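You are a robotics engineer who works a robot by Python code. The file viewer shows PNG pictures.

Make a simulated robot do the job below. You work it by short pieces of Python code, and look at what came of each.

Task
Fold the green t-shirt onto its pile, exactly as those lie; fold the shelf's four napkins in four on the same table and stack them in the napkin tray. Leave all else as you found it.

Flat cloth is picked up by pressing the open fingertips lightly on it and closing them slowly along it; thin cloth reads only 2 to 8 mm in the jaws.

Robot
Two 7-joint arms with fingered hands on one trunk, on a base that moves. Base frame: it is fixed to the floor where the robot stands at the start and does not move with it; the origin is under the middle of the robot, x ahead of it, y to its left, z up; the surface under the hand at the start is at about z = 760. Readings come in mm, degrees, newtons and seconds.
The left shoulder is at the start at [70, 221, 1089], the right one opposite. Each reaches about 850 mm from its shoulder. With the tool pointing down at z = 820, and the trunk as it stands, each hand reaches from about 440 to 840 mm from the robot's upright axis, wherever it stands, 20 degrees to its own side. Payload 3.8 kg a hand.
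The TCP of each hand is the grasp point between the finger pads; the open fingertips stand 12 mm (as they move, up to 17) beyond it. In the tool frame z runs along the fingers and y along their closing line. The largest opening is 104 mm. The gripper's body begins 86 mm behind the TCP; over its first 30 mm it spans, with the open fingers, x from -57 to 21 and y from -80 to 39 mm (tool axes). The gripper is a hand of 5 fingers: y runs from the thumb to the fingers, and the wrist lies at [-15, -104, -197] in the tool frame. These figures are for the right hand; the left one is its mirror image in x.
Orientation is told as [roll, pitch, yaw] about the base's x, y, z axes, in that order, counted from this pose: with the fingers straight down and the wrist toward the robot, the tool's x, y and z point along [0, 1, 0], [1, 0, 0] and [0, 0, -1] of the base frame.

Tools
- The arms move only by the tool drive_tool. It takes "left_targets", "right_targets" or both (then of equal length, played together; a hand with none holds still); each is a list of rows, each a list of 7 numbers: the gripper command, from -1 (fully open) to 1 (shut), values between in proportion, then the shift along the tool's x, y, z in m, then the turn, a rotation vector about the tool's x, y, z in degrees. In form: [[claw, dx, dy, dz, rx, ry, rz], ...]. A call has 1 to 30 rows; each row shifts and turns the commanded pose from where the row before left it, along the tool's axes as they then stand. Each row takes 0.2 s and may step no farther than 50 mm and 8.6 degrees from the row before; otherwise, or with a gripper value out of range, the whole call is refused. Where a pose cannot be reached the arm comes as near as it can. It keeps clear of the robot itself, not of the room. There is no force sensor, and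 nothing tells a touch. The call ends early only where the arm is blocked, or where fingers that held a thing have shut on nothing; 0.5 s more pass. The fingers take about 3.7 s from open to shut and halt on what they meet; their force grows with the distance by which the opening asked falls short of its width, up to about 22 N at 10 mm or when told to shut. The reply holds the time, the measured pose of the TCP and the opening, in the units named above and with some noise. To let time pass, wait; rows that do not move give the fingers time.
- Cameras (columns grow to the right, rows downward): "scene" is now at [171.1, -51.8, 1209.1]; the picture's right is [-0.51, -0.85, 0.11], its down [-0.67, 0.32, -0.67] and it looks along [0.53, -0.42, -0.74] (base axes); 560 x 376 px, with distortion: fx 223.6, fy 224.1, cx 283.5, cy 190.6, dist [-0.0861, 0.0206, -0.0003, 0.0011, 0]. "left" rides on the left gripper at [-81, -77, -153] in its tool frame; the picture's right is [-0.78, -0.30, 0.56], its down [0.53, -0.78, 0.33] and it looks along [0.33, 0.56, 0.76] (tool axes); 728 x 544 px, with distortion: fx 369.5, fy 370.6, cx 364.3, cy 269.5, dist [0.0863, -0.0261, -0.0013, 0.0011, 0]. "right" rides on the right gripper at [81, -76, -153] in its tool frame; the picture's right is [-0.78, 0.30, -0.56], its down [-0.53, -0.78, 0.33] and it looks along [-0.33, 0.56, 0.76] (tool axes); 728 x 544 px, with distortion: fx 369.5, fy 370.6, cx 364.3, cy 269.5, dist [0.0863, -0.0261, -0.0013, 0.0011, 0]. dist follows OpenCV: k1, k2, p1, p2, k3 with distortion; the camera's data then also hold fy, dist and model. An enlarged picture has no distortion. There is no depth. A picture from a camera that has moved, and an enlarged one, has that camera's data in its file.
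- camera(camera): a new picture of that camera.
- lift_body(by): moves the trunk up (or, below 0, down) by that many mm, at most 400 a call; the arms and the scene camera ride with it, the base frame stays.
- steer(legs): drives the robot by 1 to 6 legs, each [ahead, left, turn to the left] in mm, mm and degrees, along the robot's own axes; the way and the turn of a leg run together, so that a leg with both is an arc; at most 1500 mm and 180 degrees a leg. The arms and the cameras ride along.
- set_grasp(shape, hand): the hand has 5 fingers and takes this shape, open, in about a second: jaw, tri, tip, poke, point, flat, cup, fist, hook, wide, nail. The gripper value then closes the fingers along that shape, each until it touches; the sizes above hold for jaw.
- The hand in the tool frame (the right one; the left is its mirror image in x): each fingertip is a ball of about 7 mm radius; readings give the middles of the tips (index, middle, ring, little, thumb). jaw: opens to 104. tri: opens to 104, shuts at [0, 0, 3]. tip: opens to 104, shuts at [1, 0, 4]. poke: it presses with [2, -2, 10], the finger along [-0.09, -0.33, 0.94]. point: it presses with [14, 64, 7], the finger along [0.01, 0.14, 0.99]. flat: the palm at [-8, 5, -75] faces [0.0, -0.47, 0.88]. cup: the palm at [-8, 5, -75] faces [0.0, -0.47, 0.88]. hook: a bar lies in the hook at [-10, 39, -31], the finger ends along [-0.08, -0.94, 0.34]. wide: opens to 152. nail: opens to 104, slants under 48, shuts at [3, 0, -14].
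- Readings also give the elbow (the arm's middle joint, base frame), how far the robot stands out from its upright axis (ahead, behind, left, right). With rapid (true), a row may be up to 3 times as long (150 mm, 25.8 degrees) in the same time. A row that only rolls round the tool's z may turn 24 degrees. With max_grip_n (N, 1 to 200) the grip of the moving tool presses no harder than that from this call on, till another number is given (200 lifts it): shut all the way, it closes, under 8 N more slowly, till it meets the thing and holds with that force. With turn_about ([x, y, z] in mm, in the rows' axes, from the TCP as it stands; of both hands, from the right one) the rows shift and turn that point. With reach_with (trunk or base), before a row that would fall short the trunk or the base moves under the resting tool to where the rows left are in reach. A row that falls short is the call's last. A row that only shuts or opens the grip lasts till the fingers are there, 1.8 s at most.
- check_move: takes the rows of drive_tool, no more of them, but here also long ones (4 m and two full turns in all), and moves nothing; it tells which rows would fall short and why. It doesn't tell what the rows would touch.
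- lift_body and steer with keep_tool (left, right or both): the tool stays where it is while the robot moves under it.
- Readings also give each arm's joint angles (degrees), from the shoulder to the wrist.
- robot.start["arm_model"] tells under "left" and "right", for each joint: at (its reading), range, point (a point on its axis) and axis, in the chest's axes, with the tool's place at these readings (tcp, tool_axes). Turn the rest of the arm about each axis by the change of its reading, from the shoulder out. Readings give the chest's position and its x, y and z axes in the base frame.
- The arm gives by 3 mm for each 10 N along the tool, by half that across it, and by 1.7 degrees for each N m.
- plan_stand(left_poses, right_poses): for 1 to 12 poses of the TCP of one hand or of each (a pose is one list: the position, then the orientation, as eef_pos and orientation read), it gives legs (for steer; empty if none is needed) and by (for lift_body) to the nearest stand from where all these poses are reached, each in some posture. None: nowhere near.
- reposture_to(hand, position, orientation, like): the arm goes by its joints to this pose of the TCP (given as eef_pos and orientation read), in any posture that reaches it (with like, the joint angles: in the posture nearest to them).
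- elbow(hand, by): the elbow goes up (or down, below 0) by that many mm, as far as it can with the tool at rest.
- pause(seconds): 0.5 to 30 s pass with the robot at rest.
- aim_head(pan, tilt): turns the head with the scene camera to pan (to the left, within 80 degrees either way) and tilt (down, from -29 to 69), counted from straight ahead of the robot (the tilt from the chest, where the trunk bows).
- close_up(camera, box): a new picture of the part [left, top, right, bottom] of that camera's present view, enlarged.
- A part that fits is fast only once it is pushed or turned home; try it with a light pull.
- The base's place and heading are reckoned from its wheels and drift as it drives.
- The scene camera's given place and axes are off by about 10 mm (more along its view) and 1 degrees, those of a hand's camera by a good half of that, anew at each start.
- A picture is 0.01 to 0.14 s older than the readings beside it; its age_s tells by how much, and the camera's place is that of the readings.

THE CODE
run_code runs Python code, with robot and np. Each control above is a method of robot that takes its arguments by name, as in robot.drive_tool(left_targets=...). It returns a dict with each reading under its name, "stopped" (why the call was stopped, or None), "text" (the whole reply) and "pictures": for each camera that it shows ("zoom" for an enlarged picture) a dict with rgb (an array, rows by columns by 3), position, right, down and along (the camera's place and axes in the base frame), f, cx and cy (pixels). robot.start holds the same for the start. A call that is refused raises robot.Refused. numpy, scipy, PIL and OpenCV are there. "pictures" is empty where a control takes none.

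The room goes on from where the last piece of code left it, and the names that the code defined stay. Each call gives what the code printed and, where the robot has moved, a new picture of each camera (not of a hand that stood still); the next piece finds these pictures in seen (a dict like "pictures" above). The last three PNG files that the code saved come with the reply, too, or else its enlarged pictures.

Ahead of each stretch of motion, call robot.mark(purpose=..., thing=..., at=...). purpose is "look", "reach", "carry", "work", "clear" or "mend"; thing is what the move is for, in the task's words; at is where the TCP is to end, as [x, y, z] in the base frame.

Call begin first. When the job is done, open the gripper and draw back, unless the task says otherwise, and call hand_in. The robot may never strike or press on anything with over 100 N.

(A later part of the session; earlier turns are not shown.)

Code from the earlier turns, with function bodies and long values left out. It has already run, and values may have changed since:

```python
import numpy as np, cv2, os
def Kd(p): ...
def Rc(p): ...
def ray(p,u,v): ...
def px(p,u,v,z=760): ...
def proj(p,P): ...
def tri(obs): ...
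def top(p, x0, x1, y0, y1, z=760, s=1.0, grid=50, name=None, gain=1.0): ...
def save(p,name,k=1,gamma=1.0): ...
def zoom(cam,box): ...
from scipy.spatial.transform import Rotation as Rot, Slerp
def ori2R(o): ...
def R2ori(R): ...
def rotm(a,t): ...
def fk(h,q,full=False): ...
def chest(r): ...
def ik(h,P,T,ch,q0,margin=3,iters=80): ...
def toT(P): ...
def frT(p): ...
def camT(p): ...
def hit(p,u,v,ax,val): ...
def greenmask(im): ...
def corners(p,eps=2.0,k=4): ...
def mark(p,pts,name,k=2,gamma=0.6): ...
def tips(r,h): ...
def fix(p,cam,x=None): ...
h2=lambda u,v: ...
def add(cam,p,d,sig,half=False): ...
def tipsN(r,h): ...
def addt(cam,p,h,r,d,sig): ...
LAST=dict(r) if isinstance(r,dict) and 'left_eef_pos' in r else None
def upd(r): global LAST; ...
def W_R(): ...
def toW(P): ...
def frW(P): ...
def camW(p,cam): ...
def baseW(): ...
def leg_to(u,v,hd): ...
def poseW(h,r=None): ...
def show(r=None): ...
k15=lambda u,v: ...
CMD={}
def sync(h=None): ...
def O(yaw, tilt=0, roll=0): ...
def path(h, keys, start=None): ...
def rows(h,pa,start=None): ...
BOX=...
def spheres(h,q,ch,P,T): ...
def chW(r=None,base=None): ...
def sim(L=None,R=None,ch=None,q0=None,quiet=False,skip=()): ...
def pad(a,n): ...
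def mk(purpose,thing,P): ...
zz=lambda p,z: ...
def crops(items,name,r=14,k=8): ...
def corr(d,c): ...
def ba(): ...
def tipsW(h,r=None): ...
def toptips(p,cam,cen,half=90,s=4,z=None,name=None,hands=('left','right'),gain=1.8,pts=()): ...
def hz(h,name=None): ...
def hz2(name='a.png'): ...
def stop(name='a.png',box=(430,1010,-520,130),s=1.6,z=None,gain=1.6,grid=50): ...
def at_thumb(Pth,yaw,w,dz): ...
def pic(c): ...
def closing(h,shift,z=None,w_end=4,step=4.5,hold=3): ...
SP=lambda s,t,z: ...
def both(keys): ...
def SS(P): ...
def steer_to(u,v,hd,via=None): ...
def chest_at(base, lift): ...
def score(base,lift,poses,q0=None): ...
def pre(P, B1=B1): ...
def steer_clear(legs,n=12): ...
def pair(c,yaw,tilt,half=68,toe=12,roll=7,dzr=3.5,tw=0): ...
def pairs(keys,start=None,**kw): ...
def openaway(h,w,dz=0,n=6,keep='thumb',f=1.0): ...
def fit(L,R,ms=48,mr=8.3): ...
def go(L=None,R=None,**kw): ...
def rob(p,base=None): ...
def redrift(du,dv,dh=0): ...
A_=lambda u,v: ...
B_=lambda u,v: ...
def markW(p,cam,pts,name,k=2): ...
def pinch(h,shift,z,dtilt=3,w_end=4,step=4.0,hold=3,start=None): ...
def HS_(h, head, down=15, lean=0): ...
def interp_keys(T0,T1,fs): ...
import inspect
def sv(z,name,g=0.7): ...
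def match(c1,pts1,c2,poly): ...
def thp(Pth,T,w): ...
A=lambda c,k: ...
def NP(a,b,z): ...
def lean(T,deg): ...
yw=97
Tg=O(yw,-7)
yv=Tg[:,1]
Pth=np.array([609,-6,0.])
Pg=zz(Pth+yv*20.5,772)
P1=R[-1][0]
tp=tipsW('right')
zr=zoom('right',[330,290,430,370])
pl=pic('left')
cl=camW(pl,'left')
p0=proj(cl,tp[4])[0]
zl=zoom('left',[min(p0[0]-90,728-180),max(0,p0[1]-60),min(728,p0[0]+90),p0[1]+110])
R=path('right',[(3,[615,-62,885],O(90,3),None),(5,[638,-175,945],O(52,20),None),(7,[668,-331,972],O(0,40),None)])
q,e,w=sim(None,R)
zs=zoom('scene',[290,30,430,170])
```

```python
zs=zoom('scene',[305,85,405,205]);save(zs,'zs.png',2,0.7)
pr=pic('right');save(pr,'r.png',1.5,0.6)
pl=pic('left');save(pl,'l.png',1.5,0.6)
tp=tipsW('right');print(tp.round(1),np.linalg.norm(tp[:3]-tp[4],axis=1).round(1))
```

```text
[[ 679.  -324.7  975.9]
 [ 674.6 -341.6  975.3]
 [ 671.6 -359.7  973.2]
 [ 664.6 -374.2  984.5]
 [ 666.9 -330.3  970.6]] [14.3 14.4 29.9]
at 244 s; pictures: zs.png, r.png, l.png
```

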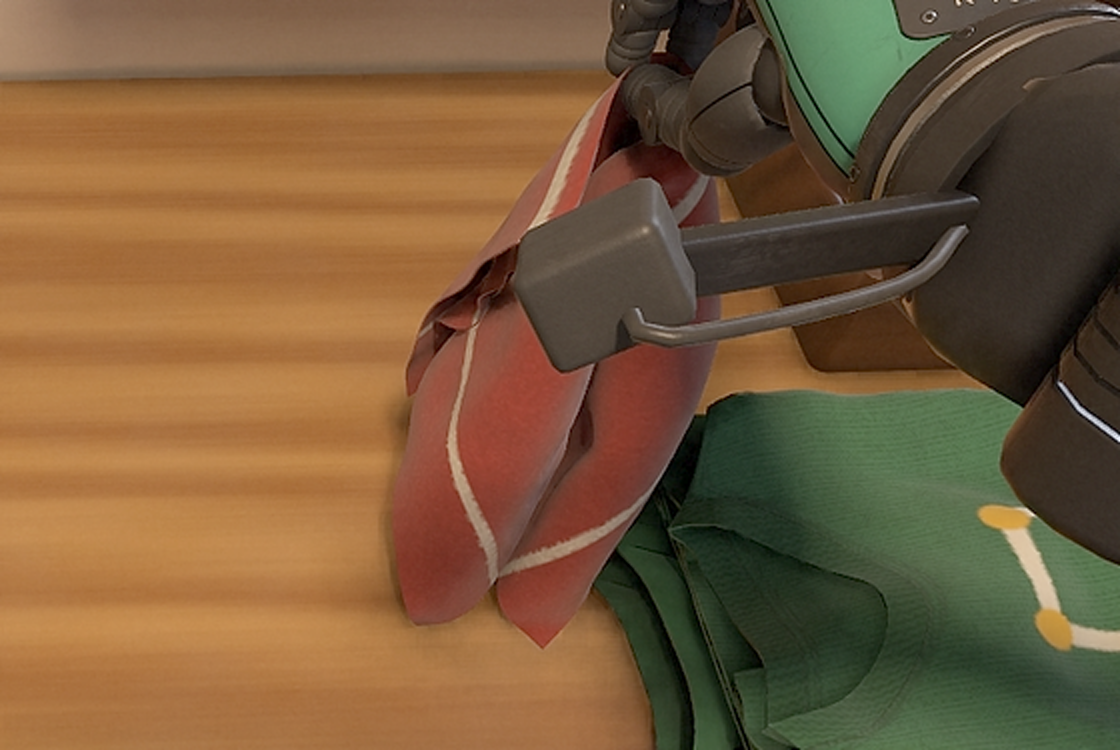

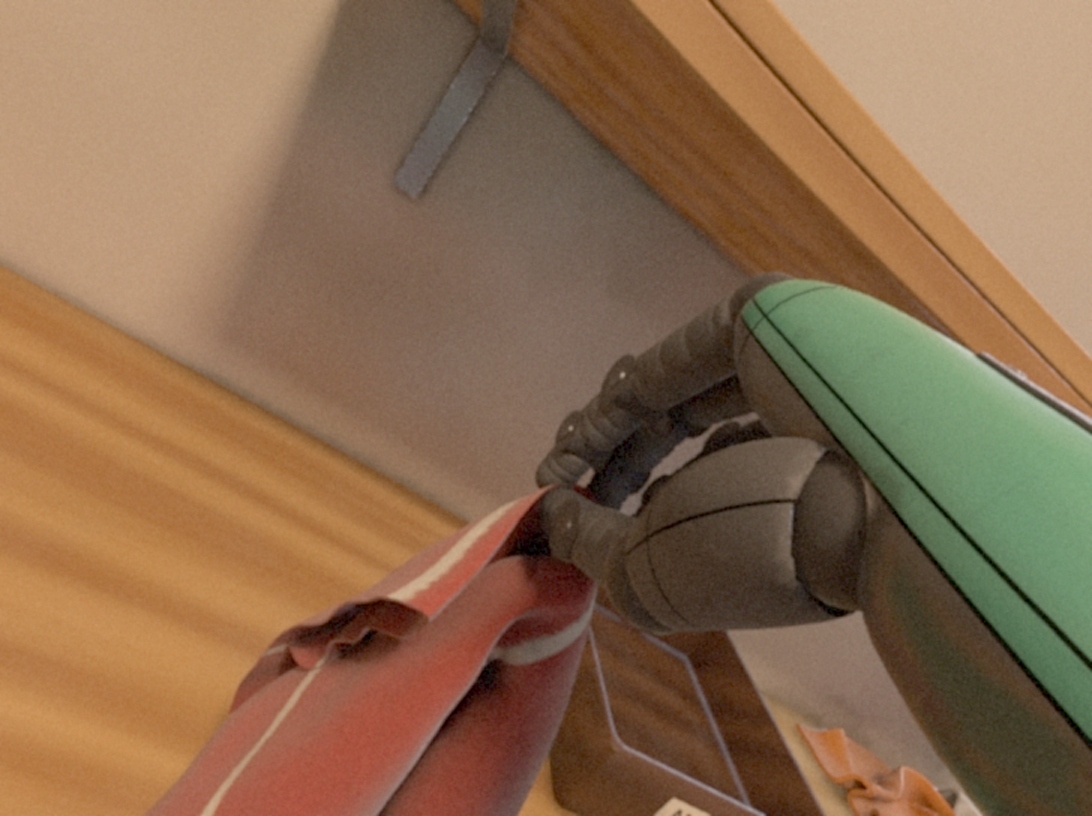

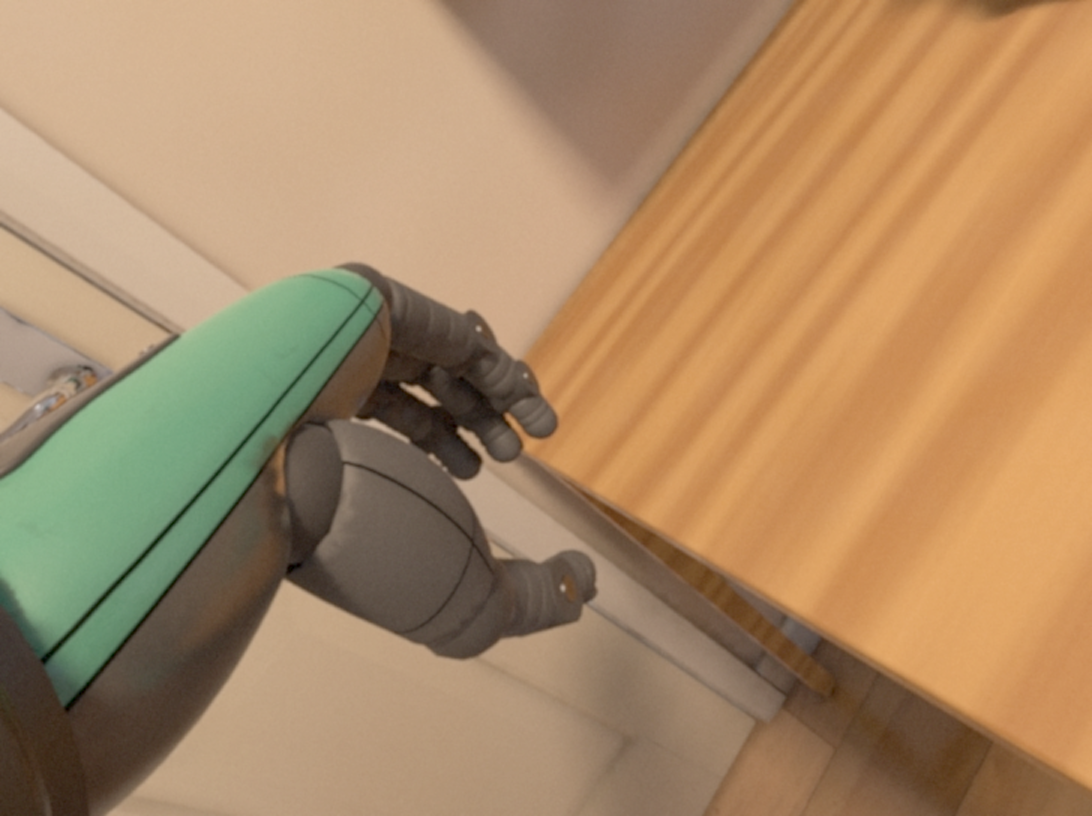

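```python
am=robot.start['arm_model']
for h in ('left','right'):
    js=am[h]['joints'] if isinstance(am[h],dict) and 'joints' in am[h] else am[h]
    try: print(h,[j['range'] for j in js])
    except Exception as e: print(type(js),str(js)[:600])
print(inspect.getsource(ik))
cs=camW(zs,'scene');s_=A(cs,2)
for n,p in dict(tip=(542,648),lobe=(425,622),junction=(497,577),B=(407,395)).items(): print(n,[px(*s_(*p),z=z).round(0).tolist() for z in (762,790,840)])
```

```text
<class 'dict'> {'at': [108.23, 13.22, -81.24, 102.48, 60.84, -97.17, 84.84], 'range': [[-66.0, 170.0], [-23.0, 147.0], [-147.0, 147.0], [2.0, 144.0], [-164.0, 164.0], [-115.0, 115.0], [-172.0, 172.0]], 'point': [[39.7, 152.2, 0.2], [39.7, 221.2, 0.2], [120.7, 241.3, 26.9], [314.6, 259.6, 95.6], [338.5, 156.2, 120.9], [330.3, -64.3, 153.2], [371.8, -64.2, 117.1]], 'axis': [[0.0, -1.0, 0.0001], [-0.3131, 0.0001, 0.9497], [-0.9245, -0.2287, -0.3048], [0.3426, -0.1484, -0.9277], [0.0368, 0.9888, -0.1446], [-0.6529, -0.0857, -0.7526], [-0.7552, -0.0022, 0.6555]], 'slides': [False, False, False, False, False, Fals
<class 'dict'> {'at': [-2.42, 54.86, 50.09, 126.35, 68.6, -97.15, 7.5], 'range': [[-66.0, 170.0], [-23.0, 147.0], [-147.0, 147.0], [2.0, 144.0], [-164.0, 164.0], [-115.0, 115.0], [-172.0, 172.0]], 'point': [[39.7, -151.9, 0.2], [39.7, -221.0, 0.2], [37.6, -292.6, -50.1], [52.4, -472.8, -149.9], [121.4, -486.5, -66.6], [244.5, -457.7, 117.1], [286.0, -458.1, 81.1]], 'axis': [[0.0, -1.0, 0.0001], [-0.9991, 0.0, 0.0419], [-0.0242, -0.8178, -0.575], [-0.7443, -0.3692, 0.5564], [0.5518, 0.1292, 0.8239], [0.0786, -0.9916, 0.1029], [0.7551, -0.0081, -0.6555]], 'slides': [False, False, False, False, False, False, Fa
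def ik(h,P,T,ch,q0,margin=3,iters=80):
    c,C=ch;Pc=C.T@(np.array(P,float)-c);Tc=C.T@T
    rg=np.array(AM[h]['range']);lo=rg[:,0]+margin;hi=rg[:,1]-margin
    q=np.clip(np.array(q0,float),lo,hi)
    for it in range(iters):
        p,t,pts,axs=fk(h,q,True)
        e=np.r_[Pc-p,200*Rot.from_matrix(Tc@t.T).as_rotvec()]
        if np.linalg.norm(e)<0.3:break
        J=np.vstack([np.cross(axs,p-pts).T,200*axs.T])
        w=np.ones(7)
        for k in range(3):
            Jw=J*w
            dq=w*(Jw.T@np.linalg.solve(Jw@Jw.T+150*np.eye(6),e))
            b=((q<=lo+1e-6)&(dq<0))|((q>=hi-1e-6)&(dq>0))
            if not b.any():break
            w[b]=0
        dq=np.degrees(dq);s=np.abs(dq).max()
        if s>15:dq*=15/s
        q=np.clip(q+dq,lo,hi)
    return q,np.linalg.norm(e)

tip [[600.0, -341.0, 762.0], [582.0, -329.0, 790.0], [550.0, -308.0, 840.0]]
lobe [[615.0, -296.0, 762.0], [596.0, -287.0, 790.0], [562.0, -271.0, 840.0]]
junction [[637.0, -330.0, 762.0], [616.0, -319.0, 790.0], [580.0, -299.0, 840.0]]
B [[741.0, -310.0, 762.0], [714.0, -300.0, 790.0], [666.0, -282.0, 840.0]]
at 244 s; pictures: none, as the robot has not moved
```

```python
R=path('right',[(3,[655,-290,1050],O(5,40),None),(5,[635,-210,1225],O(20,40),None)])
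L=path('left',[(4,[600,60,915],Slerp([0,1],Rot.from_matrix([CMD['left'][1],HS_('left',-55,5)]))(0.5).as_matrix(),38),(4,[570,-70,950],HS_('left',-55,5),36)])
L,R=fit(L,R)
q,e,w=sim(L,R);print(len(L),w['arms'])
go(L,R,check=True)
```

```text
ik {'left': (np.float64(21.8), 15), 'right': (np.float64(5.0), 4)} near {} {'left': [98, 62, -131, 141, 134, 71, 24], 'right': [105, 50, -54, 127, 52, -76, 56]}
16 (269, 14, 'hand10', 'hand10')
left hand would fall short: row 14, 15, 16 (row 14: joint 4 at its end (1 is at the shoulder); short by 17.0 mm and 5.0 degrees; the last pose is in reach with the trunk moved by 50.0 mm; with reach_with the robot looks for a place from which the rows are in reach)
left fingertips at the last pose, as now bent (base frame): [[545.0, -240.0, 954.0], [544.0, -239.0, 937.0], [543.0, -234.0, 921.0], [541.0, -220.0, 906.0], [492.0, -255.0, 947.0]]
right fingertips at the last pose, as now bent (base frame): [[550.0, -391.0, 1229.0], [546.0, -408.0, 1228.0], [544.0, -425.0, 1227.0], [538.0, -441.0, 1238.0], [537.0, -397.0, 1224.0]]
at 244 s; pictures: scene
```

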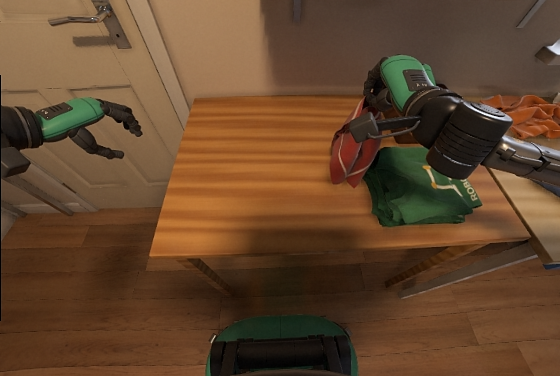

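```python
def dirs(h): a=np.radians(h);return np.array([np.cos(a),np.sin(a),0]),np.array([-np.sin(a),np.cos(a),0])
def wide(c,h,tilt,half=117,toe=8,roll=8): return pair(c,h,tilt,half=half,toe=toe,roll=roll,dzr=2.5)
def near(c,h,tilt,half=49,toe=13,roll=14): return pair(c,h,tilt,half=half,toe=toe,roll=roll,dzr=2.5)
def seqcheck(poses,base,lift,q0=None,n=4):
    ch=chest_at(base,lift);out=[]
    q={'left':np.array([38,40,-62,125,-16,-81,80.]),'right':np.array([38,40,-62,125,-16,-81,80.])}
    prev=None
    for ps in poses:
        if prev is None:
            for h,p in zip(('left','right'),ps): q[h],e=ik(h,p[0],p[1],ch,q[h],margin=8,iters=100)
            L=[[ps[0][0],ps[0][1],0]];R=[[ps[1][0],ps[1][1],0]]
        else:
            L=path('left',[(n,ps[0][0],ps[0][1],0)],start=[prev[0][0],prev[0][1],0]);R=path('right',[(n,ps[1][0],ps[1][1],0)],start=[prev[1][0],prev[1][1],0])
        q,e,w=sim(L,R,ch=ch,q0=q,quiet=True);prev=ps
        wr=[fk(h,q[h],True)[2][5][0] for h in ('left','right')]
        out.append((int(e['left'][0]),int(e['right'][0]),int(q['left'][3]),int(q['right'][3]),int(min(wr)),w['arms'][0],min((v[0],k[1]) for k,v in w.items() if k!='arms' and k[1]!='table')))
    return out
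def cycle(S,h1,h2,h3):
    e1,e2=dirs(h1);S=np.array([S[0],S[1],0.]);g1,_=dirs(h3)
    return [wide(zz(S-e1*95,1015),h1,8),wide(zz(S+e1*150,838),h1,8),wide(zz(S-e1*46,777),h1,30,roll=3),near(zz(S,771),h2,0),near(zz(S-g1*70,905),h3,10),near(zz(S+g1*110,775),h3,-5)]
for S,h1,h2,h3 in [((640,-110),-30,60,10),((640,-80),-45,45,10),((640,-160),-30,60,10),((640,-170),30,-60,-10),((640,-170),45,-45,-10)]:
    print(S,h1,h2,h3)
    for o in seqcheck(cycle(S,h1,h2,h3),[130,-146,0],15): print('   ',o)
```

```text
(640, -110) -30 60 10
    (0, 42, 119, 141, 178, 94, (151, 'lip'))
    (0, 10, 60, 111, 428, 94, (65, 'pile'))
    (0, 0, 111, 123, 237, 78, (59, 'pile'))
    (0, 0, 117, 67, 347, -11, (30, 'pile'))
    (11, 0, 141, 134, 290, 1, (30, 'pile'))
    (0, 0, 89, 70, 516, -3, (30, 'pile'))
(640, -80) -45 45 10
    (0, 67, 100, 133, 158, 94, (156, 'lip'))
    (0, 33, 43, 116, 388, 94, (59, 'pile'))
    (0, 0, 92, 105, 239, 78, (80, 'pile'))
    (0, 0, 123, 79, 350, -11, (32, 'pile'))
    (17, 0, 141, 131, 298, 4, (32, 'pile'))
    (0, 0, 90, 67, 516, -3, (36, 'pile'))
(640, -160) -30 60 10
    (0, 51, 121, 141, 197, 94, (113, 'lip'))
    (0, 10, 57, 113, 428, 94, (52, 'pile'))
    (0, 0, 112, 130, 237, 78, (34, 'pile'))
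    (0, 0, 110, 70, 347, -11, (25, 'pile'))
    (0, 0, 139, 136, 277, 1, (31, 'pile'))
    (0, 0, 87, 74, 516, -3, (29, 'pile'))
(640, -170) 30 -60 -10
    (42, 0, 141, 120, 183, 94, (55, 'lip'))
    (7, 0, 111, 60, 429, 94, (4, 'lip'))
    (0, 0, 124, 112, 238, 78, (-6, 'pile'))
    (0, 0, 68, 115, 347, -11, (15, 'pile'))
    (0, 8, 134, 141, 286, 1, (90, 'pile'))
    (0, 0, 71, 89, 516, -3, (26, 'pile'))
(640, -170) 45 -45 -10
    (56, 0, 138, 103, 160, 94, (14, 'lip'))
    (23, 0, 119, 40, 389, 94, (-14, 'lip'))
    (0, 0, 112, 95, 239, 78, (-6, 'pile'))
    (0, 0, 82, 120, 350, -11, (5, 'pile'))
    (0, 8, 134, 141, 286, 5, (86, 'pile'))
    (0, 0, 71, 89, 516, -3, (31, 'pile'))
at 244 s; pictures: none, as the robot has not moved
```

```python
R=path('right',[(3,[655,-270,1040],O(8,40),None),(4,[660,-130,1170],O(25,40),None),(3,[715,-30,1225],O(35,40),None)])
TLp=HS_('left',-40,5)
L=path('left',[(5,[645,125,930],Slerp([0,1],Rot.from_matrix([CMD['left'][1],TLp]))(0.5).as_matrix(),38),(5,[640,80,965],TLp,36)])
L,R=fit(L,R)
q,e,w=sim(L,R);print(len(L),w['arms'])
r=robot.check_move(left_targets=rows('left',L),right_targets=rows('right',R));print(r['text'][:600])
```

```text
ik {'left': (np.float64(0.3), 2), 'right': (np.float64(5.0), 3)} near {} {'left': [122, 87, -144, 140, 145, 55, 20], 'right': [106, 19, -62, 96, 46, -60, 46]}
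20 (248, 19, 'hand10', 'hand10')
every row is in reach
left fingertips at the last pose, as now bent (base frame): [[655.0, -112.0, 969.0], [654.0, -110.0, 952.0], [651.0, -106.0, 937.0], [646.0, -93.0, 922.0], [608.0, -140.0, 962.0]]
right fingertips at the last pose, as now bent (base frame): [[678.0, -241.0, 1229.0], [679.0, -258.0, 1228.0], [682.0, -276.0, 1226.0], [680.0, -292.0, 1238.0], [668.0, -249.0, 1223.0]]
at 244 s; pictures: scene
```

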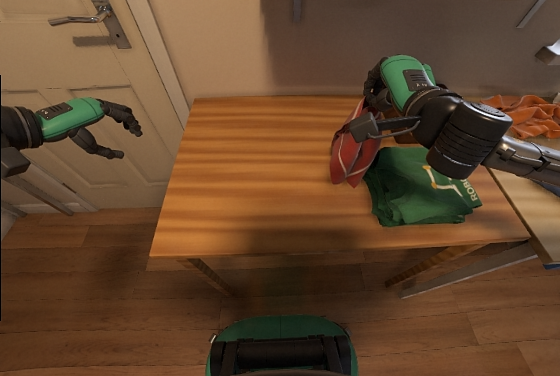

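```python
R=path('right',[(3,[655,-265,1040],O(8,36),None),(4,[668,-115,1170],O(25,36),None),(3,[745,-15,1225],O(35,36),None)])
q,e,w=sim(None,fit(None,R)[1])
assert e['right'][0]<6 and min(v[0] for k,v in w.items())>20
mk('mend','red napkin',R[-1][0])
r=go(None,R)
import time;time.sleep(1.5)
zs=zoom('scene',[120,0,320,150]);save(zs,'zs.png',2,0.7)
```

```text
ik {'left': (0, 0), 'right': (np.float64(1.0), 1)} near {} {'left': [13, 104, -20, 119, 127, -14, -38], 'right': [107, 12, -61, 84, 50, -61, 38]}
right at [ 745.3  -14.1 1224. ] off [ 0.3  0.9 -1. ] 0.3 w 4.0
at 249 s; pictures: scene, right, zs.png
```

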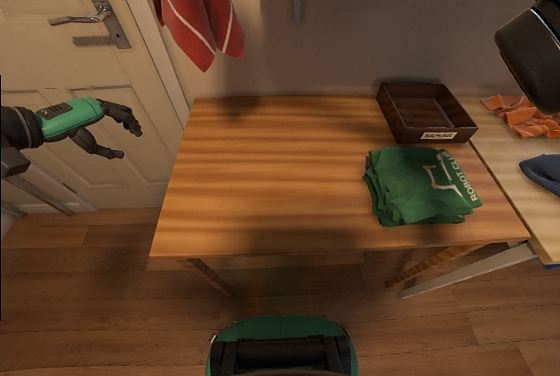

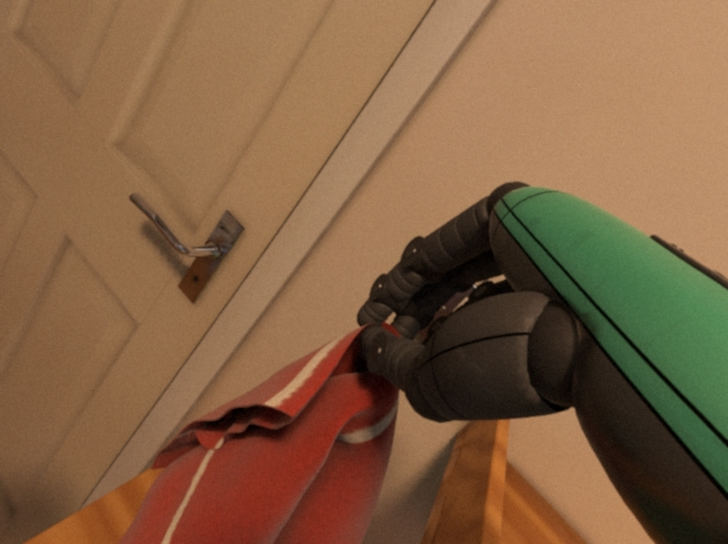

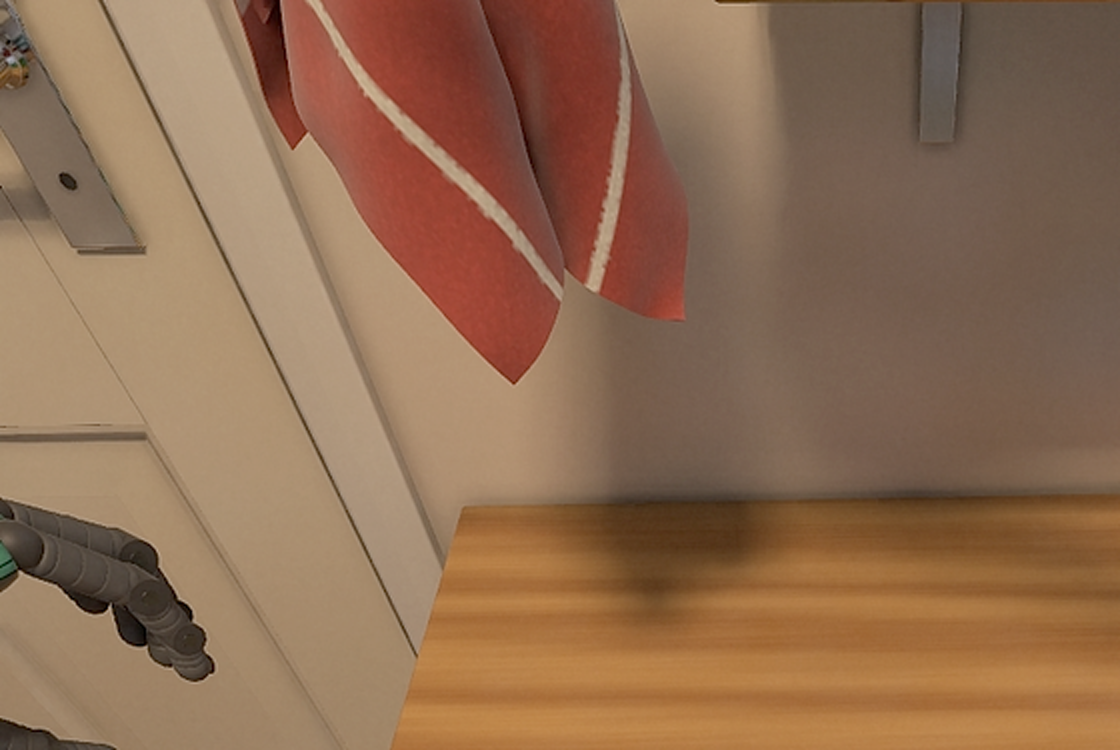

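```python
cs=camW(zs,'scene');s_=A(cs,2);G=poseW('right')[0]
def onsph(p,G,r):
    o,d=ray(*p);b=(o-G)@d;disc=b*b-((o-G)@(o-G)-r*r)
    return [(o+d*(-b+sg*np.sqrt(max(disc,0)))).round(0).tolist() for sg in (-1,1)],round(disc)
for n,p,r_ in [('Ltip',(513,383),238),('Rtip',(686,320),238),('Lstripe',(560,296),218),('short',(293,148),145)]: print(n,onsph(s_(*p),G,r_))
Tip=np.array([715,2,988.])
for hd_,dn in [(-60,-35),(-70,-35),(-70,-25),(-50,-30)]:
    T=HS_('left',hd_,dn);P=Tip-T[:,2]*70
    q,e=ik('left',P,T,chW(),[0,20,-25,120,-20,-45,100],iters=200,margin=6);print(hd_,dn,P.round(),q.round(),round(e,1),(P+T@[15,-104,-197]).round(),(fk('left',q,True)[2][3]@chW()[1].T+chW()[0]).round())
```

```text
Ltip ([[570.0, -71.0, 1073.0], [733.0, -22.0, 986.0]], 9110)
Rtip ([[584.0, -115.0, 1081.0], [754.0, -94.0, 1000.0]], 9005)
Lstripe ([[594.0, -82.0, 1083.0], [757.0, -44.0, 1008.0]], 8426)
short ([[687.0, 10.0, 1083.0], [687.0, 10.0, 1083.0]], -2740)
-60 -35 [686.  52. 948.] [  4.  23.  -7. 103.   8.  25. 128.] 0.0 [520. 132. 823.] [195. 185. 835.]
-70 -35 [695.  56. 948.] [ 12.  38. -17.  96.  20.  33. 131.] 0.0 [545. 164. 823.] [230. 247. 871.]
-70 -25 [693.  62. 958.] [ 11.  48. -17. 103.  26.  25. 127.] 0.1 [537. 188. 862.] [225. 287. 905.]
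-50 -30 [676.  48. 953.] [ -2.  10.  -1. 112.  -5.  15. 125.] 0.0 [492. 107. 842.] [163. 128. 820.]
at 249 s; pictures: none, as the robot has not moved
```

```python
Tip=np.array([733,-22,990.]);Tp=HS_('left',-65,-30);Pp=Tip+[0,0,8]-Tp[:,2]*80
qg,e=ik('left',Pp,Tp,chW(),[10,35,-15,100,20,25,128],iters=200,margin=6);print(Pp.round(),qg.round(),e)
def jpath(h,q1,n=10):
    q0=np.array(LAST[h+'_joint angles']);c,C=chW()
    for f in np.linspace(0,1,n):
        q=q0+(q1-q0)*f;p,t=fk(h,q);P,T=C@p+c,C@t
        d=min((round(np.linalg.norm(p_-np.clip(p_,lo,hi))-r_),b,nm) for p_,r_,nm in spheres(h,q,(c,C),P,T) for b,(lo,hi) in BOX.items())
        print(round(f,1),P.round(),d)
jpath('left',qg)
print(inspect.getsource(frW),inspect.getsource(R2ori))
```

```text
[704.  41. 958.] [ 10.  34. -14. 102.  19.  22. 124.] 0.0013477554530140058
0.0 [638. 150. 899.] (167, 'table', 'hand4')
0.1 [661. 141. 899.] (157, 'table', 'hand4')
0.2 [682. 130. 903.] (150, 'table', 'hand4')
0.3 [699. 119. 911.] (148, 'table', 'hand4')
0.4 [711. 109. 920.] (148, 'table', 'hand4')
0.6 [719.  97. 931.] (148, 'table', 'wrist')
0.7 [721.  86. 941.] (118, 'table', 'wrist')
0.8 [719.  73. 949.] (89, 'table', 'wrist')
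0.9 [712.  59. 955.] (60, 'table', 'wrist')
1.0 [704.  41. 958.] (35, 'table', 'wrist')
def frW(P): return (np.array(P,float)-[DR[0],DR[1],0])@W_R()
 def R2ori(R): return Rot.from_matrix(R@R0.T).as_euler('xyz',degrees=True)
at 249 s; pictures: none, as the robot has not moved
```

```python
def repo(h,P,T,like):
    r=upd(robot.reposture_to(hand=h,position=frW(P).tolist(),orientation=R2ori(W_R().T@T).tolist(),like=[float(x) for x in like]))
    CMD[h]=[np.array(P,float),T,CMD[h][2]];Pm,Tm=poseW(h)
    print(h,'at',Pm.round(1),'off',(Pm-P).round(1),round(Rot.from_matrix(Tm@T.T).magnitude()*57.3,1),np.round(r[h+'_joint angles']));return r
mk('mend','red napkin',Pp)
r=repo('left',Pp,Tp,qg)
time.sleep(1.0)
zs=zoom('scene',[150,0,270,100]);save(zs,'zs.png',2,0.7)
pl=pic('left');save(pl,'l.png',1.5,0.7)
```

```text
Traceback (most recent call last):
  File "code137", line 6, in <module>
    r=repo('left',Pp,Tp,qg)
  File "code137", line 2, in repo
    r=upd(robot.reposture_to(hand=h,position=frW(P).tolist(),orientation=R2ori(W_R().T@T).tolist(),like=[float(x) for x in like]))
          ~~~~~~~~~~~~~~~~~~^^^^^^^^^^^^^^^^^^^^^^^^^^^^^^^^^^^^^^^^^^^^^^^^^^^^^^^^^^^^^^^^^^^^^^^^^^^^^^^^^^^^^^^^^^^^^^^^^^^^^
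Refused: it found no way there; nothing moved
at 249 s; pictures: scene
```

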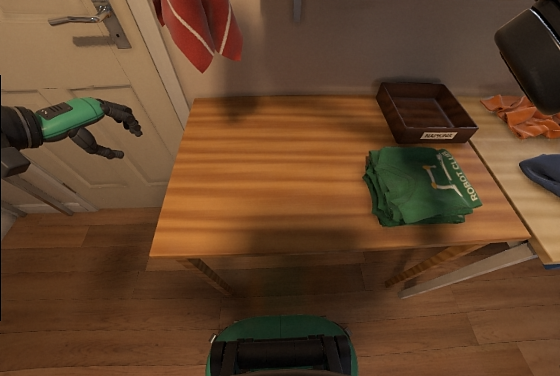

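```python
def chk(L=None,R=None):
    L,R=fit(L,R);kw={}
    if L: kw['left_targets']=rows('left',L)[:30]
    if R: kw['right_targets']=rows('right',R)[:30]
    t=robot.check_move(**kw)['text'];print(len(L or R),[x for x in t.split('\n') if 'fingertips at' not in x])
for hd_,dn in [(-65,-30),(-65,-20),(-75,-30),(-55,-30),(-65,-10)]:
    Tp=HS_('left',hd_,dn);Pp=Tip+[0,0,8]-Tp[:,2]*80
    L=path('left',[(6,[705,110,925],Slerp([0,1],Rot.from_matrix([CMD['left'][1],Tp]))(0.5).as_matrix(),38),(6,Pp,Tp,36)])
    print(hd_,dn);chk(L);sim(fit(L,None)[0],None)
```

```text
-65 -30
24 ['every row is in reach']
ik {'left': (np.float64(0.2), 6), 'right': (0, 0)} near {('left', 'table'): (25, 23, 'wrist')} {'left': [8, 22, -4, 102, 161, -22, -26], 'right': [106, 12, -60, 84, 50, -62, 38]}
-65 -20
24 ['every row is in reach']
ik {'left': (np.float64(0.3), 6), 'right': (0, 0)} near {} {'left': [7, 33, -5, 109, 155, -13, -17], 'right': [106, 12, -60, 84, 50, -62, 38]}
-75 -30
24 ['every row is in reach']
ik {'left': (np.float64(0.3), 10), 'right': (0, 0)} near {('left', 'table'): (33, 23, 'wrist')} {'left': [15, 29, -8, 94, 161, -31, -17], 'right': [106, 12, -60, 84, 50, -62, 38]}
-55 -30
24 ['every row is in reach']
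ik {'left': (np.float64(0.3), 3), 'right': (0, 0)} near {('left', 'table'): (29, 23, 'wrist')} {'left': [3, 11, -2, 108, 161, -16, -38], 'right': [106, 12, -60, 84, 50, -62, 38]}
-65 -10
24 ['every row is in reach']
ik {'left': (np.float64(0.3), 6), 'right': (0, 0)} near {} {'left': [8, 49, -8, 115, 143, -3, 1], 'right': [106, 12, -60, 84, 50, -62, 38]}
at 250 s; pictures: scene
```

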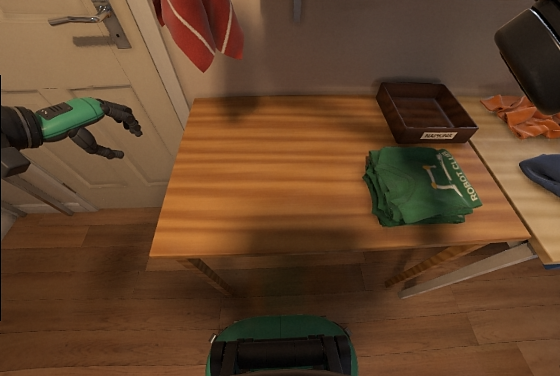

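```python
Tp=HS_('left',-65,-24);Pp=Tip+[0,0,8]-Tp[:,2]*80
L=path('left',[(7,[700,112,928],Slerp([0,1],Rot.from_matrix([CMD['left'][1],Tp]))(0.5).as_matrix(),38),(7,Pp,Tp,36)])
print(len(fit(L,None)[0]))
mk('mend','red napkin',Pp)
r=go(L,None);show()
time.sleep(1.0)
zs=zoom('scene',[150,0,270,100]);save(zs,'zs.png',2,0.7)
pl=pic('left');save(pl,'l.png',1.5,0.7)
```

```text
14
left at [701.9  44.5 963.5] off [-0.2  0.3 -2. ] 0.5 w 36.2
left [701.9  44.5 963.5] [-1.136e+02  1.000e-01  2.480e+01] w 36.2 q [7, 23, -1, 107, 140, -19, -7]
right [ 746.   -14.2 1224.3] [  0.1 -35.8  34.8] w 4.0 q [106, 12, -60, 83, 49, -62, 38]
base [ 1.298e+02 -1.458e+02 -1.000e-01] chest [ 158. -145. 1114.] pitch 10.8 travel [-189.0, 267.0] t 253.0
at 254 s; pictures: scene, left, zs.png, l.png
```

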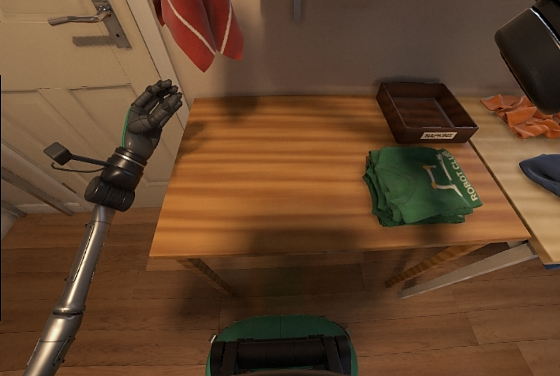

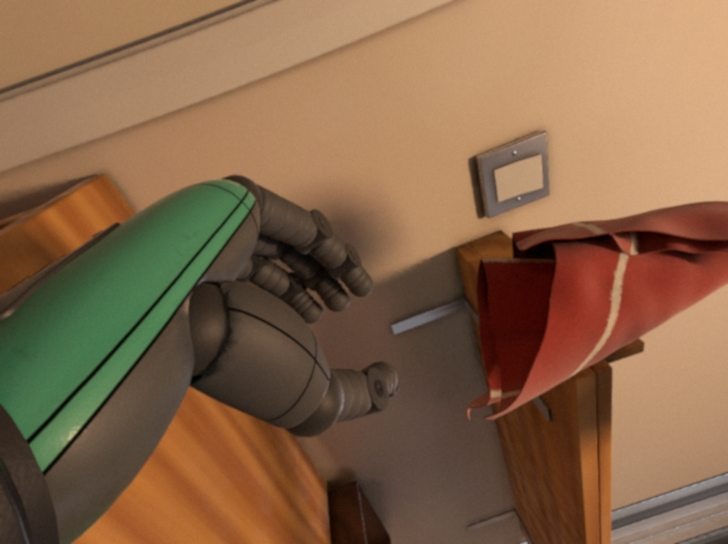

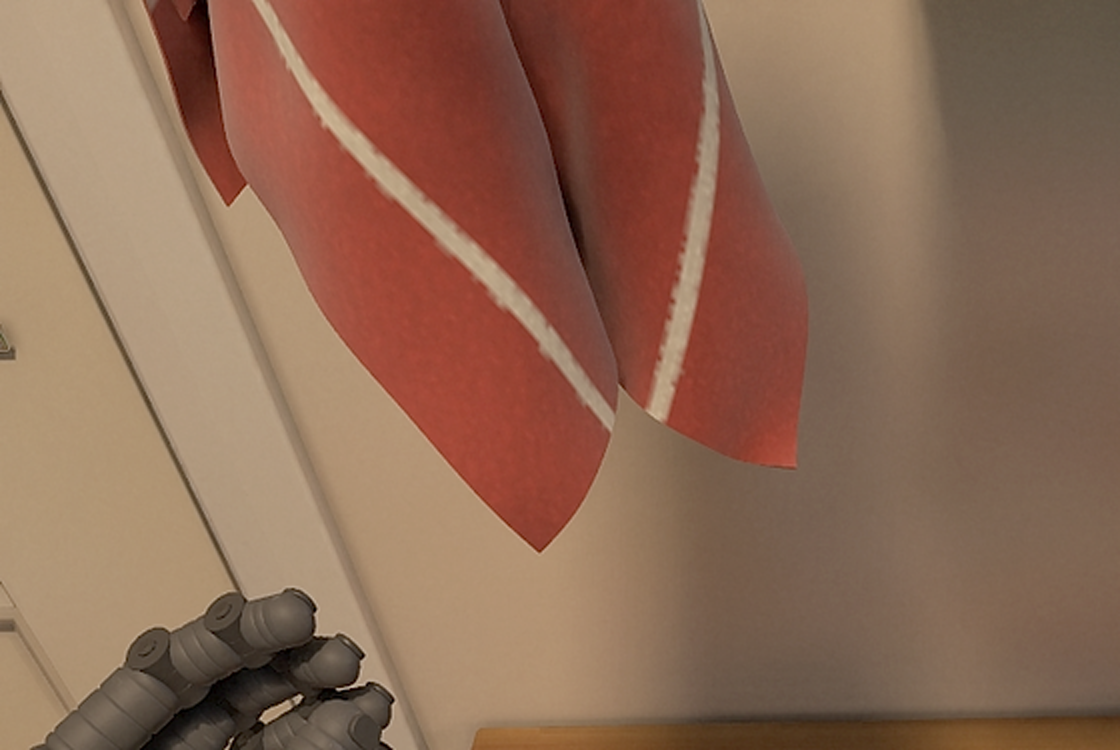

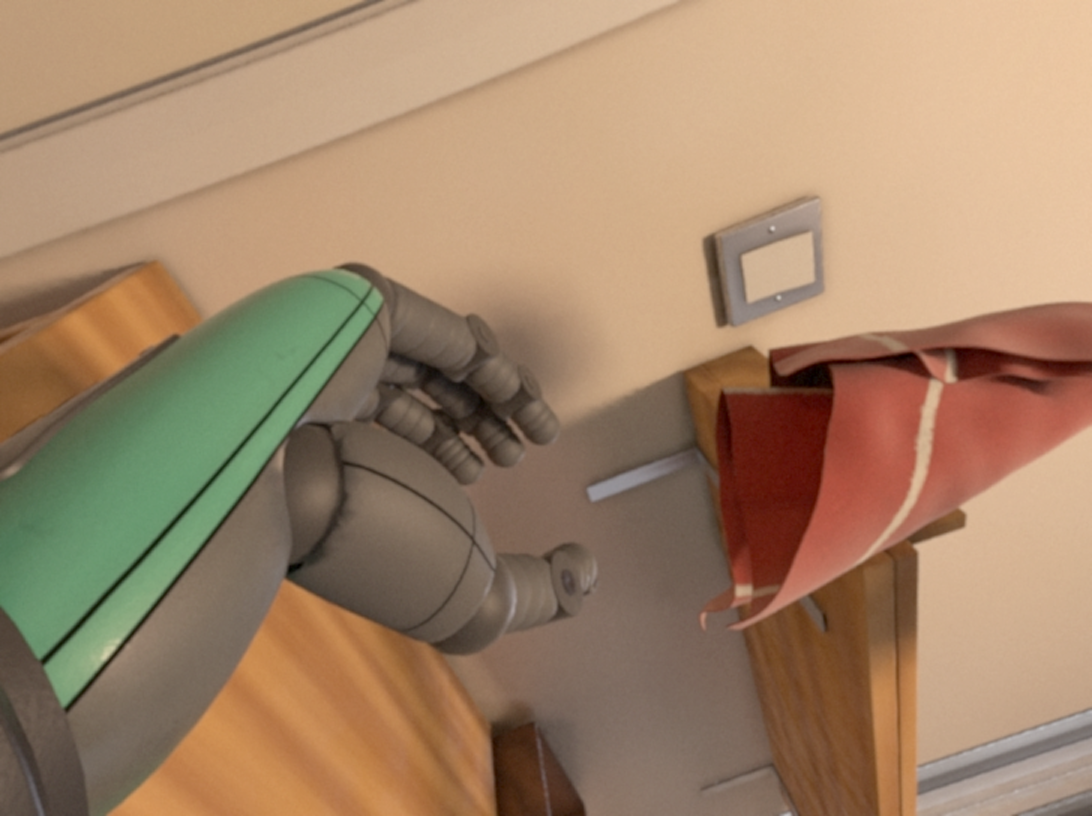

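```python
zl=zoom('left',[440,300,620,440]);sv(zl,'zl.png',0.7)
cl=camW(pl,'left');cs=camW(zs,'scene');s_=A(cs,2);l_=A(cl,1.5)
print('Ltip',tri([l_(726,628),s_(539,552)]),tri([l_(703,628),s_(539,552)]))
print('Rtip',tri([l_(703,628),s_(797,468)]),tri([l_(726,628),s_(797,468)]))
print('idx',tri([l_(538,420),s_(288,615)]),tipsW('left')[0].round(1))
k2=lambda p:((p[0]+.5)/2-.5,(p[1]+.5)/2-.5);k15_=lambda p:((p[0]+.5)/1.5-.5,(p[1]+.5)/1.5-.5)
match(cs,[k2(p) for p in [(490,505),(430,432),(340,338),(280,228)]],cl,[k15_(p) for p in [(726,628),(765,612),(790,570),(815,480),(830,400),(830,368)]])
match(cs,[k2(p) for p in [(612,428),(540,330),(440,225),(340,125)]],cl,[k15_(p) for p in [(780,603),(850,570),(880,540),(915,490),(935,385)]])
```

```text
zl.png (543, 728, 3)
Ltip (array([ 686.8,  -33.2, 1008.6]), [1.2, 1.2]) (array([ 690.9,  -32.6, 1003.4]), [4.0, 4.0])
Rtip (array([ 729.9,  -94.9, 1008.1]), [0.1, 0.1]) (array([ 723.6,  -94.6, 1014.9]), [3.5, 3.5])
idx (array([727.1,  55.2, 969.9]), [1.5, 1.5]) [723.8  53.5 970.7]
(244.75, 252.25) -> [512. 404.] (array([ 683.5,  -25.5, 1023.3]), [0.1, 0.1])
(214.75, 215.75) -> [528. 374.] (array([ 689.8,  -14.9, 1037. ]), [0.1, 0.1])
(169.75, 168.75) -> [541. 328.] (array([ 701. ,    2.3, 1052.2]), [0.1, 0.1])
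(139.75, 113.75) -> [549. 287.] (array([ 717.4,   12.9, 1067.9]), [0.2, 0.2])
(305.75, 213.75) -> [520. 402.] (array([ 701.2,  -54.3, 1034. ]), [1.9, 1.9])
(269.75, 164.75) -> [552. 387.] (array([ 698.4,  -44.6, 1054.5]), [0.1, 0.1])
(219.75, 112.25) -> [587. 359.] (array([ 697.5,  -29.4, 1075.3]), [0.1, 0.1])
(169.75, 62.25) -> [610. 324.] (array([ 701.9,  -13.5, 1091.6]), [0.2, 0.2])
at 254 s; pictures: zl.png
```

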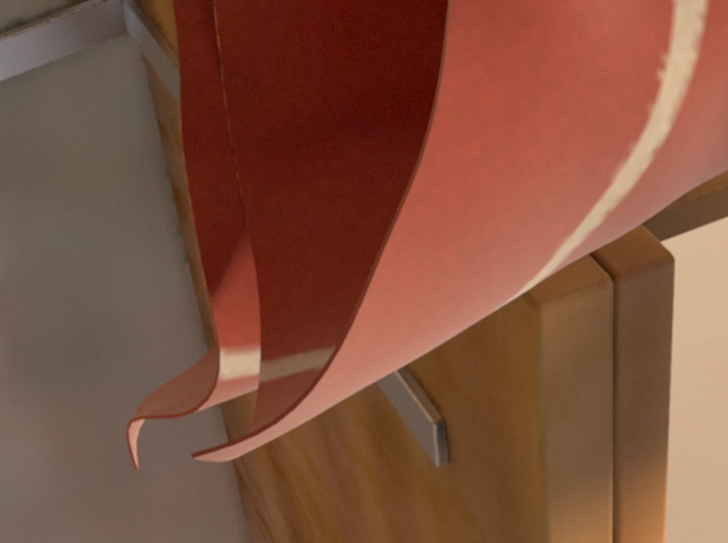

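```python
Tg=HS_('left',-72,-28);Pg=np.array([684,-35,1031.])-Tg[:,2]*3
L=path('left',[(3,Pg-Tg[:,2]*38+[0,0,-8],Tg,36),(3,Pg,Tg,36)])
chk(L);sim(fit(L,None)[0],None)
mk('reach','red napkin',Pg)
r=go(L,None);show()
zs=zoom('scene',[150,0,270,100]);save(zs,'zs.png',1.6,0.7)
zl=zoom('left',[280,210,520,440]);sv(zl,'zl.png',0.7)
```

```text
6 ['every row is in reach']
ik {'left': (np.float64(0.0), 5), 'right': (0, 0)} near {} {'left': [12, 26, -11, 116, 140, -10, -1], 'right': [106, 12, -60, 83, 49, -62, 38]}
left at [ 683.   -33.  1027.9] off [-0.2 -0.5 -1.7] 0.2 w 36.8
left [ 683.   -33.  1027.9] [-117.8    0.    17.9] w 36.8 q [11, 25, -11, 116, 135, -10, 3]
right [ 746.2  -14.3 1224.1] [  0.1 -35.8  34.8] w 4.0 q [106, 12, -60, 83, 49, -62, 38]
base [ 1.298e+02 -1.458e+02 -1.000e-01] chest [ 158. -145. 1114.] pitch 10.8 travel [-189.0, 267.0] t 255.4
zl.png (543, 728, 3)
at 255 s; pictures: scene, left, zs.png, zl.png
```

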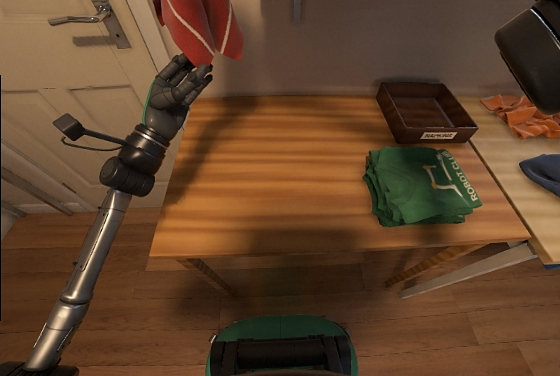

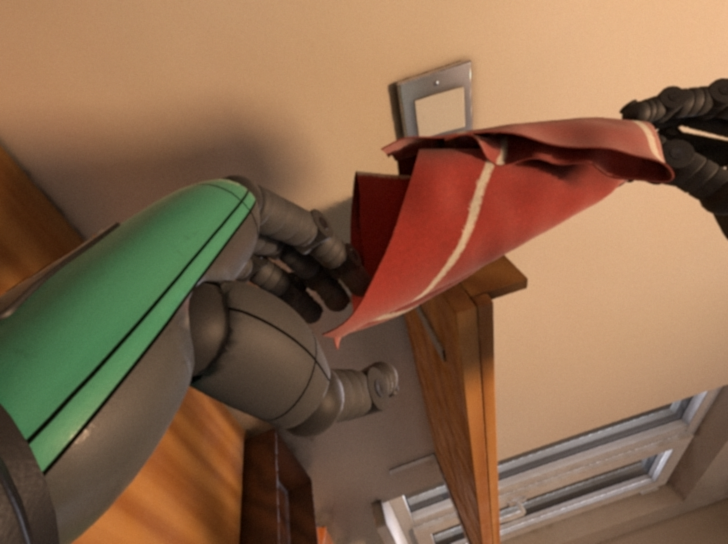

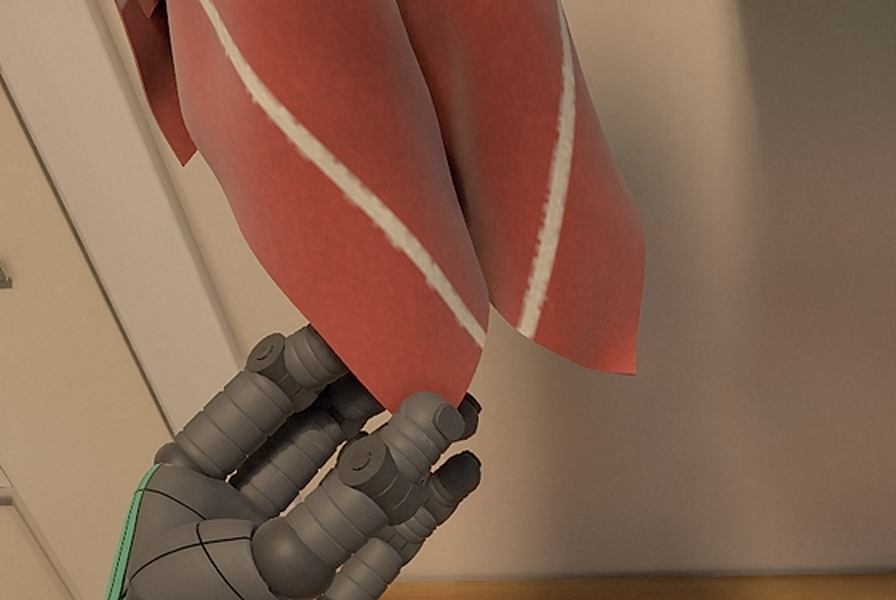

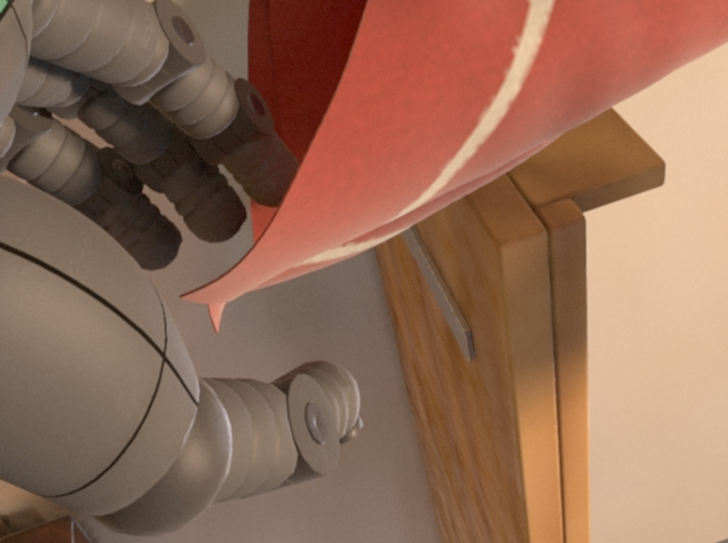

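```python
P,T,w=CMD['left']
L=path('left',[(4,P+T@np.array([0,0,6])+[0,0,1.5],None,4)]);L+=[[L[-1][0],T,0.]]*3
r=go(L,None,max_grip_n=15)
def gap(h): tp=tipsW(h);return np.linalg.norm(tp[:2]-tp[4],axis=1).round(1)
print(gap('left'))
zs=zoom('scene',[170,30,250,95]);save(zs,'zs.png',1.6,0.7)
zl=zoom('left',[280,230,480,420]);sv(zl,'zl.png',0.7)
```

```text
left at [ 683.8  -37.5 1032. ] off [-1.1  0.  -1.9] 0.2 w 0.0
[12.2 13.6]
zl.png (543, 728, 3)
at 259 s; pictures: scene, left, zs.png, zl.png
```

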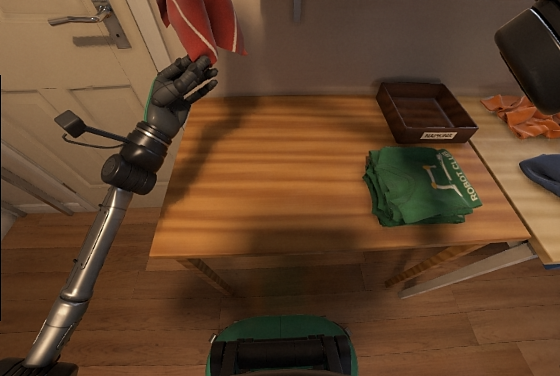

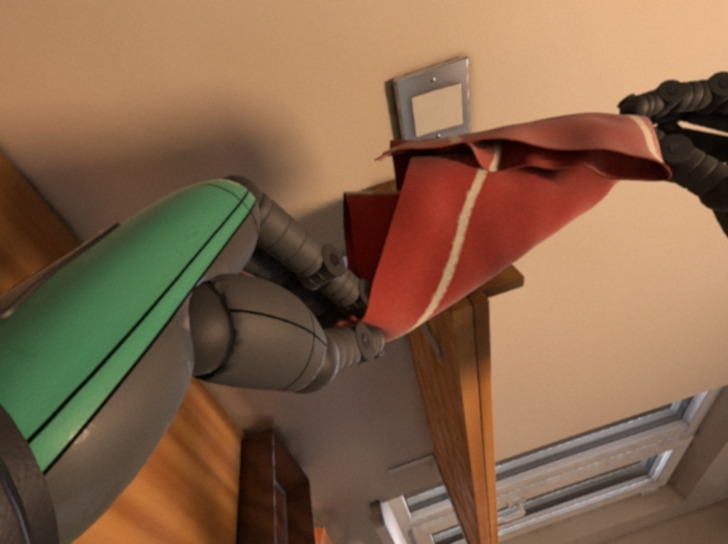

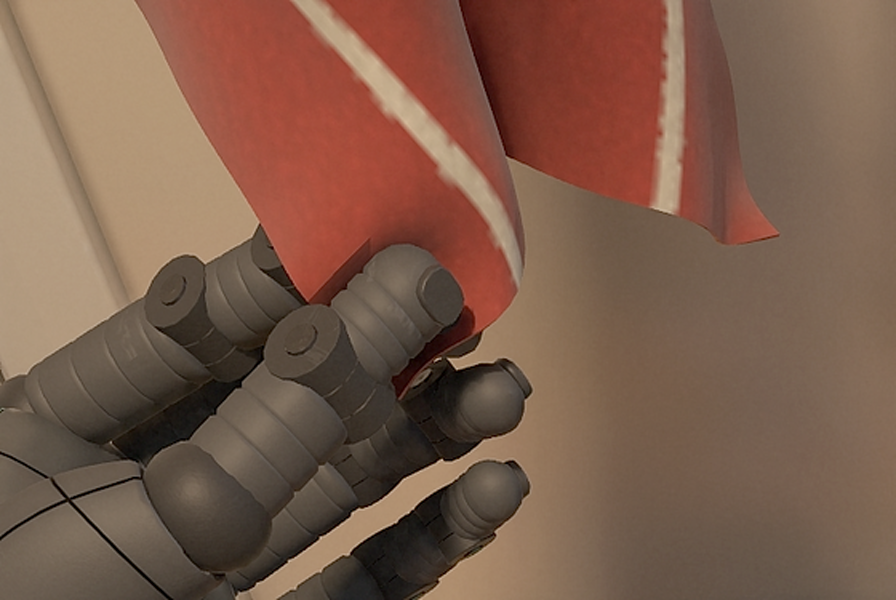

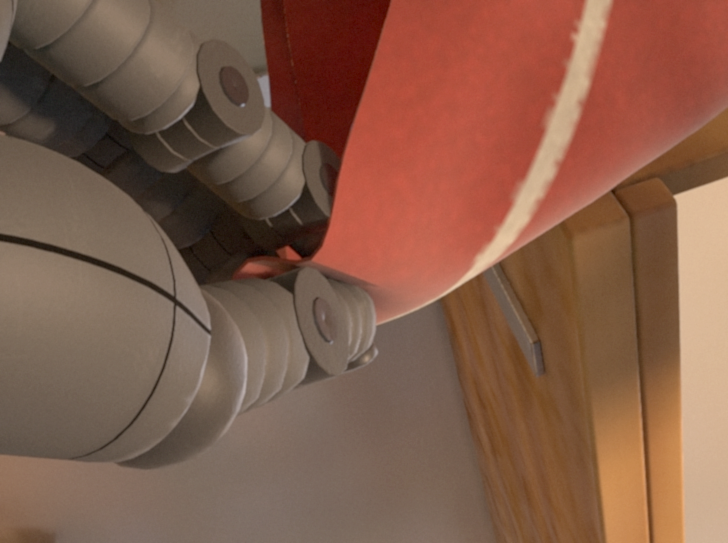

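```python
def mid(Ta,Tb,f=0.5): return Slerp([0,1],Rot.from_matrix([Ta,Tb]))(f).as_matrix()
TLh=O(-30,35,-10);Tl=CMD['left'][1];Tr=CMD['right'][1];TRp=HS_('right',35,25)
L=path('left',[(5,[715,5,1095],mid(Tl,TLh,0.45),None),(6,[738,5,1212],TLh,None),(8,None,None,None)])
R=path('right',[(5,[690,-110,1195],O(38,38,12),None),(6,[668,-118,1100],mid(Tr,TRp,0.45),0),(3,[660,-122,1085],mid(Tr,TRp,0.6),30),(5,[622,-135,1020],TRp,36)])
print([round(np.linalg.norm(a[0]-b[0])) for a,b in zip(L,R)])
chk(L,R);Lf,Rf=fit(L,R);q,e,w=sim(Lf,Rf);print(w['arms'])
```

```text
[184, 172, 167, 162, 154, 140, 130, 132, 148, 168, 180, 186, 190, 196, 204, 216, 230, 246, 264]
30 ['every row is in reach']
ik {'left': (np.float64(0.0), 29), 'right': (np.float64(0.3), 6)} near {} {'left': [95, 55, -48, 99, 87, -55, 13], 'right': [55, 18, -61, 133, -17, -108, 133]}
(149, 21, 'hand10', 'hand10')
at 263 s; pictures: scene
```

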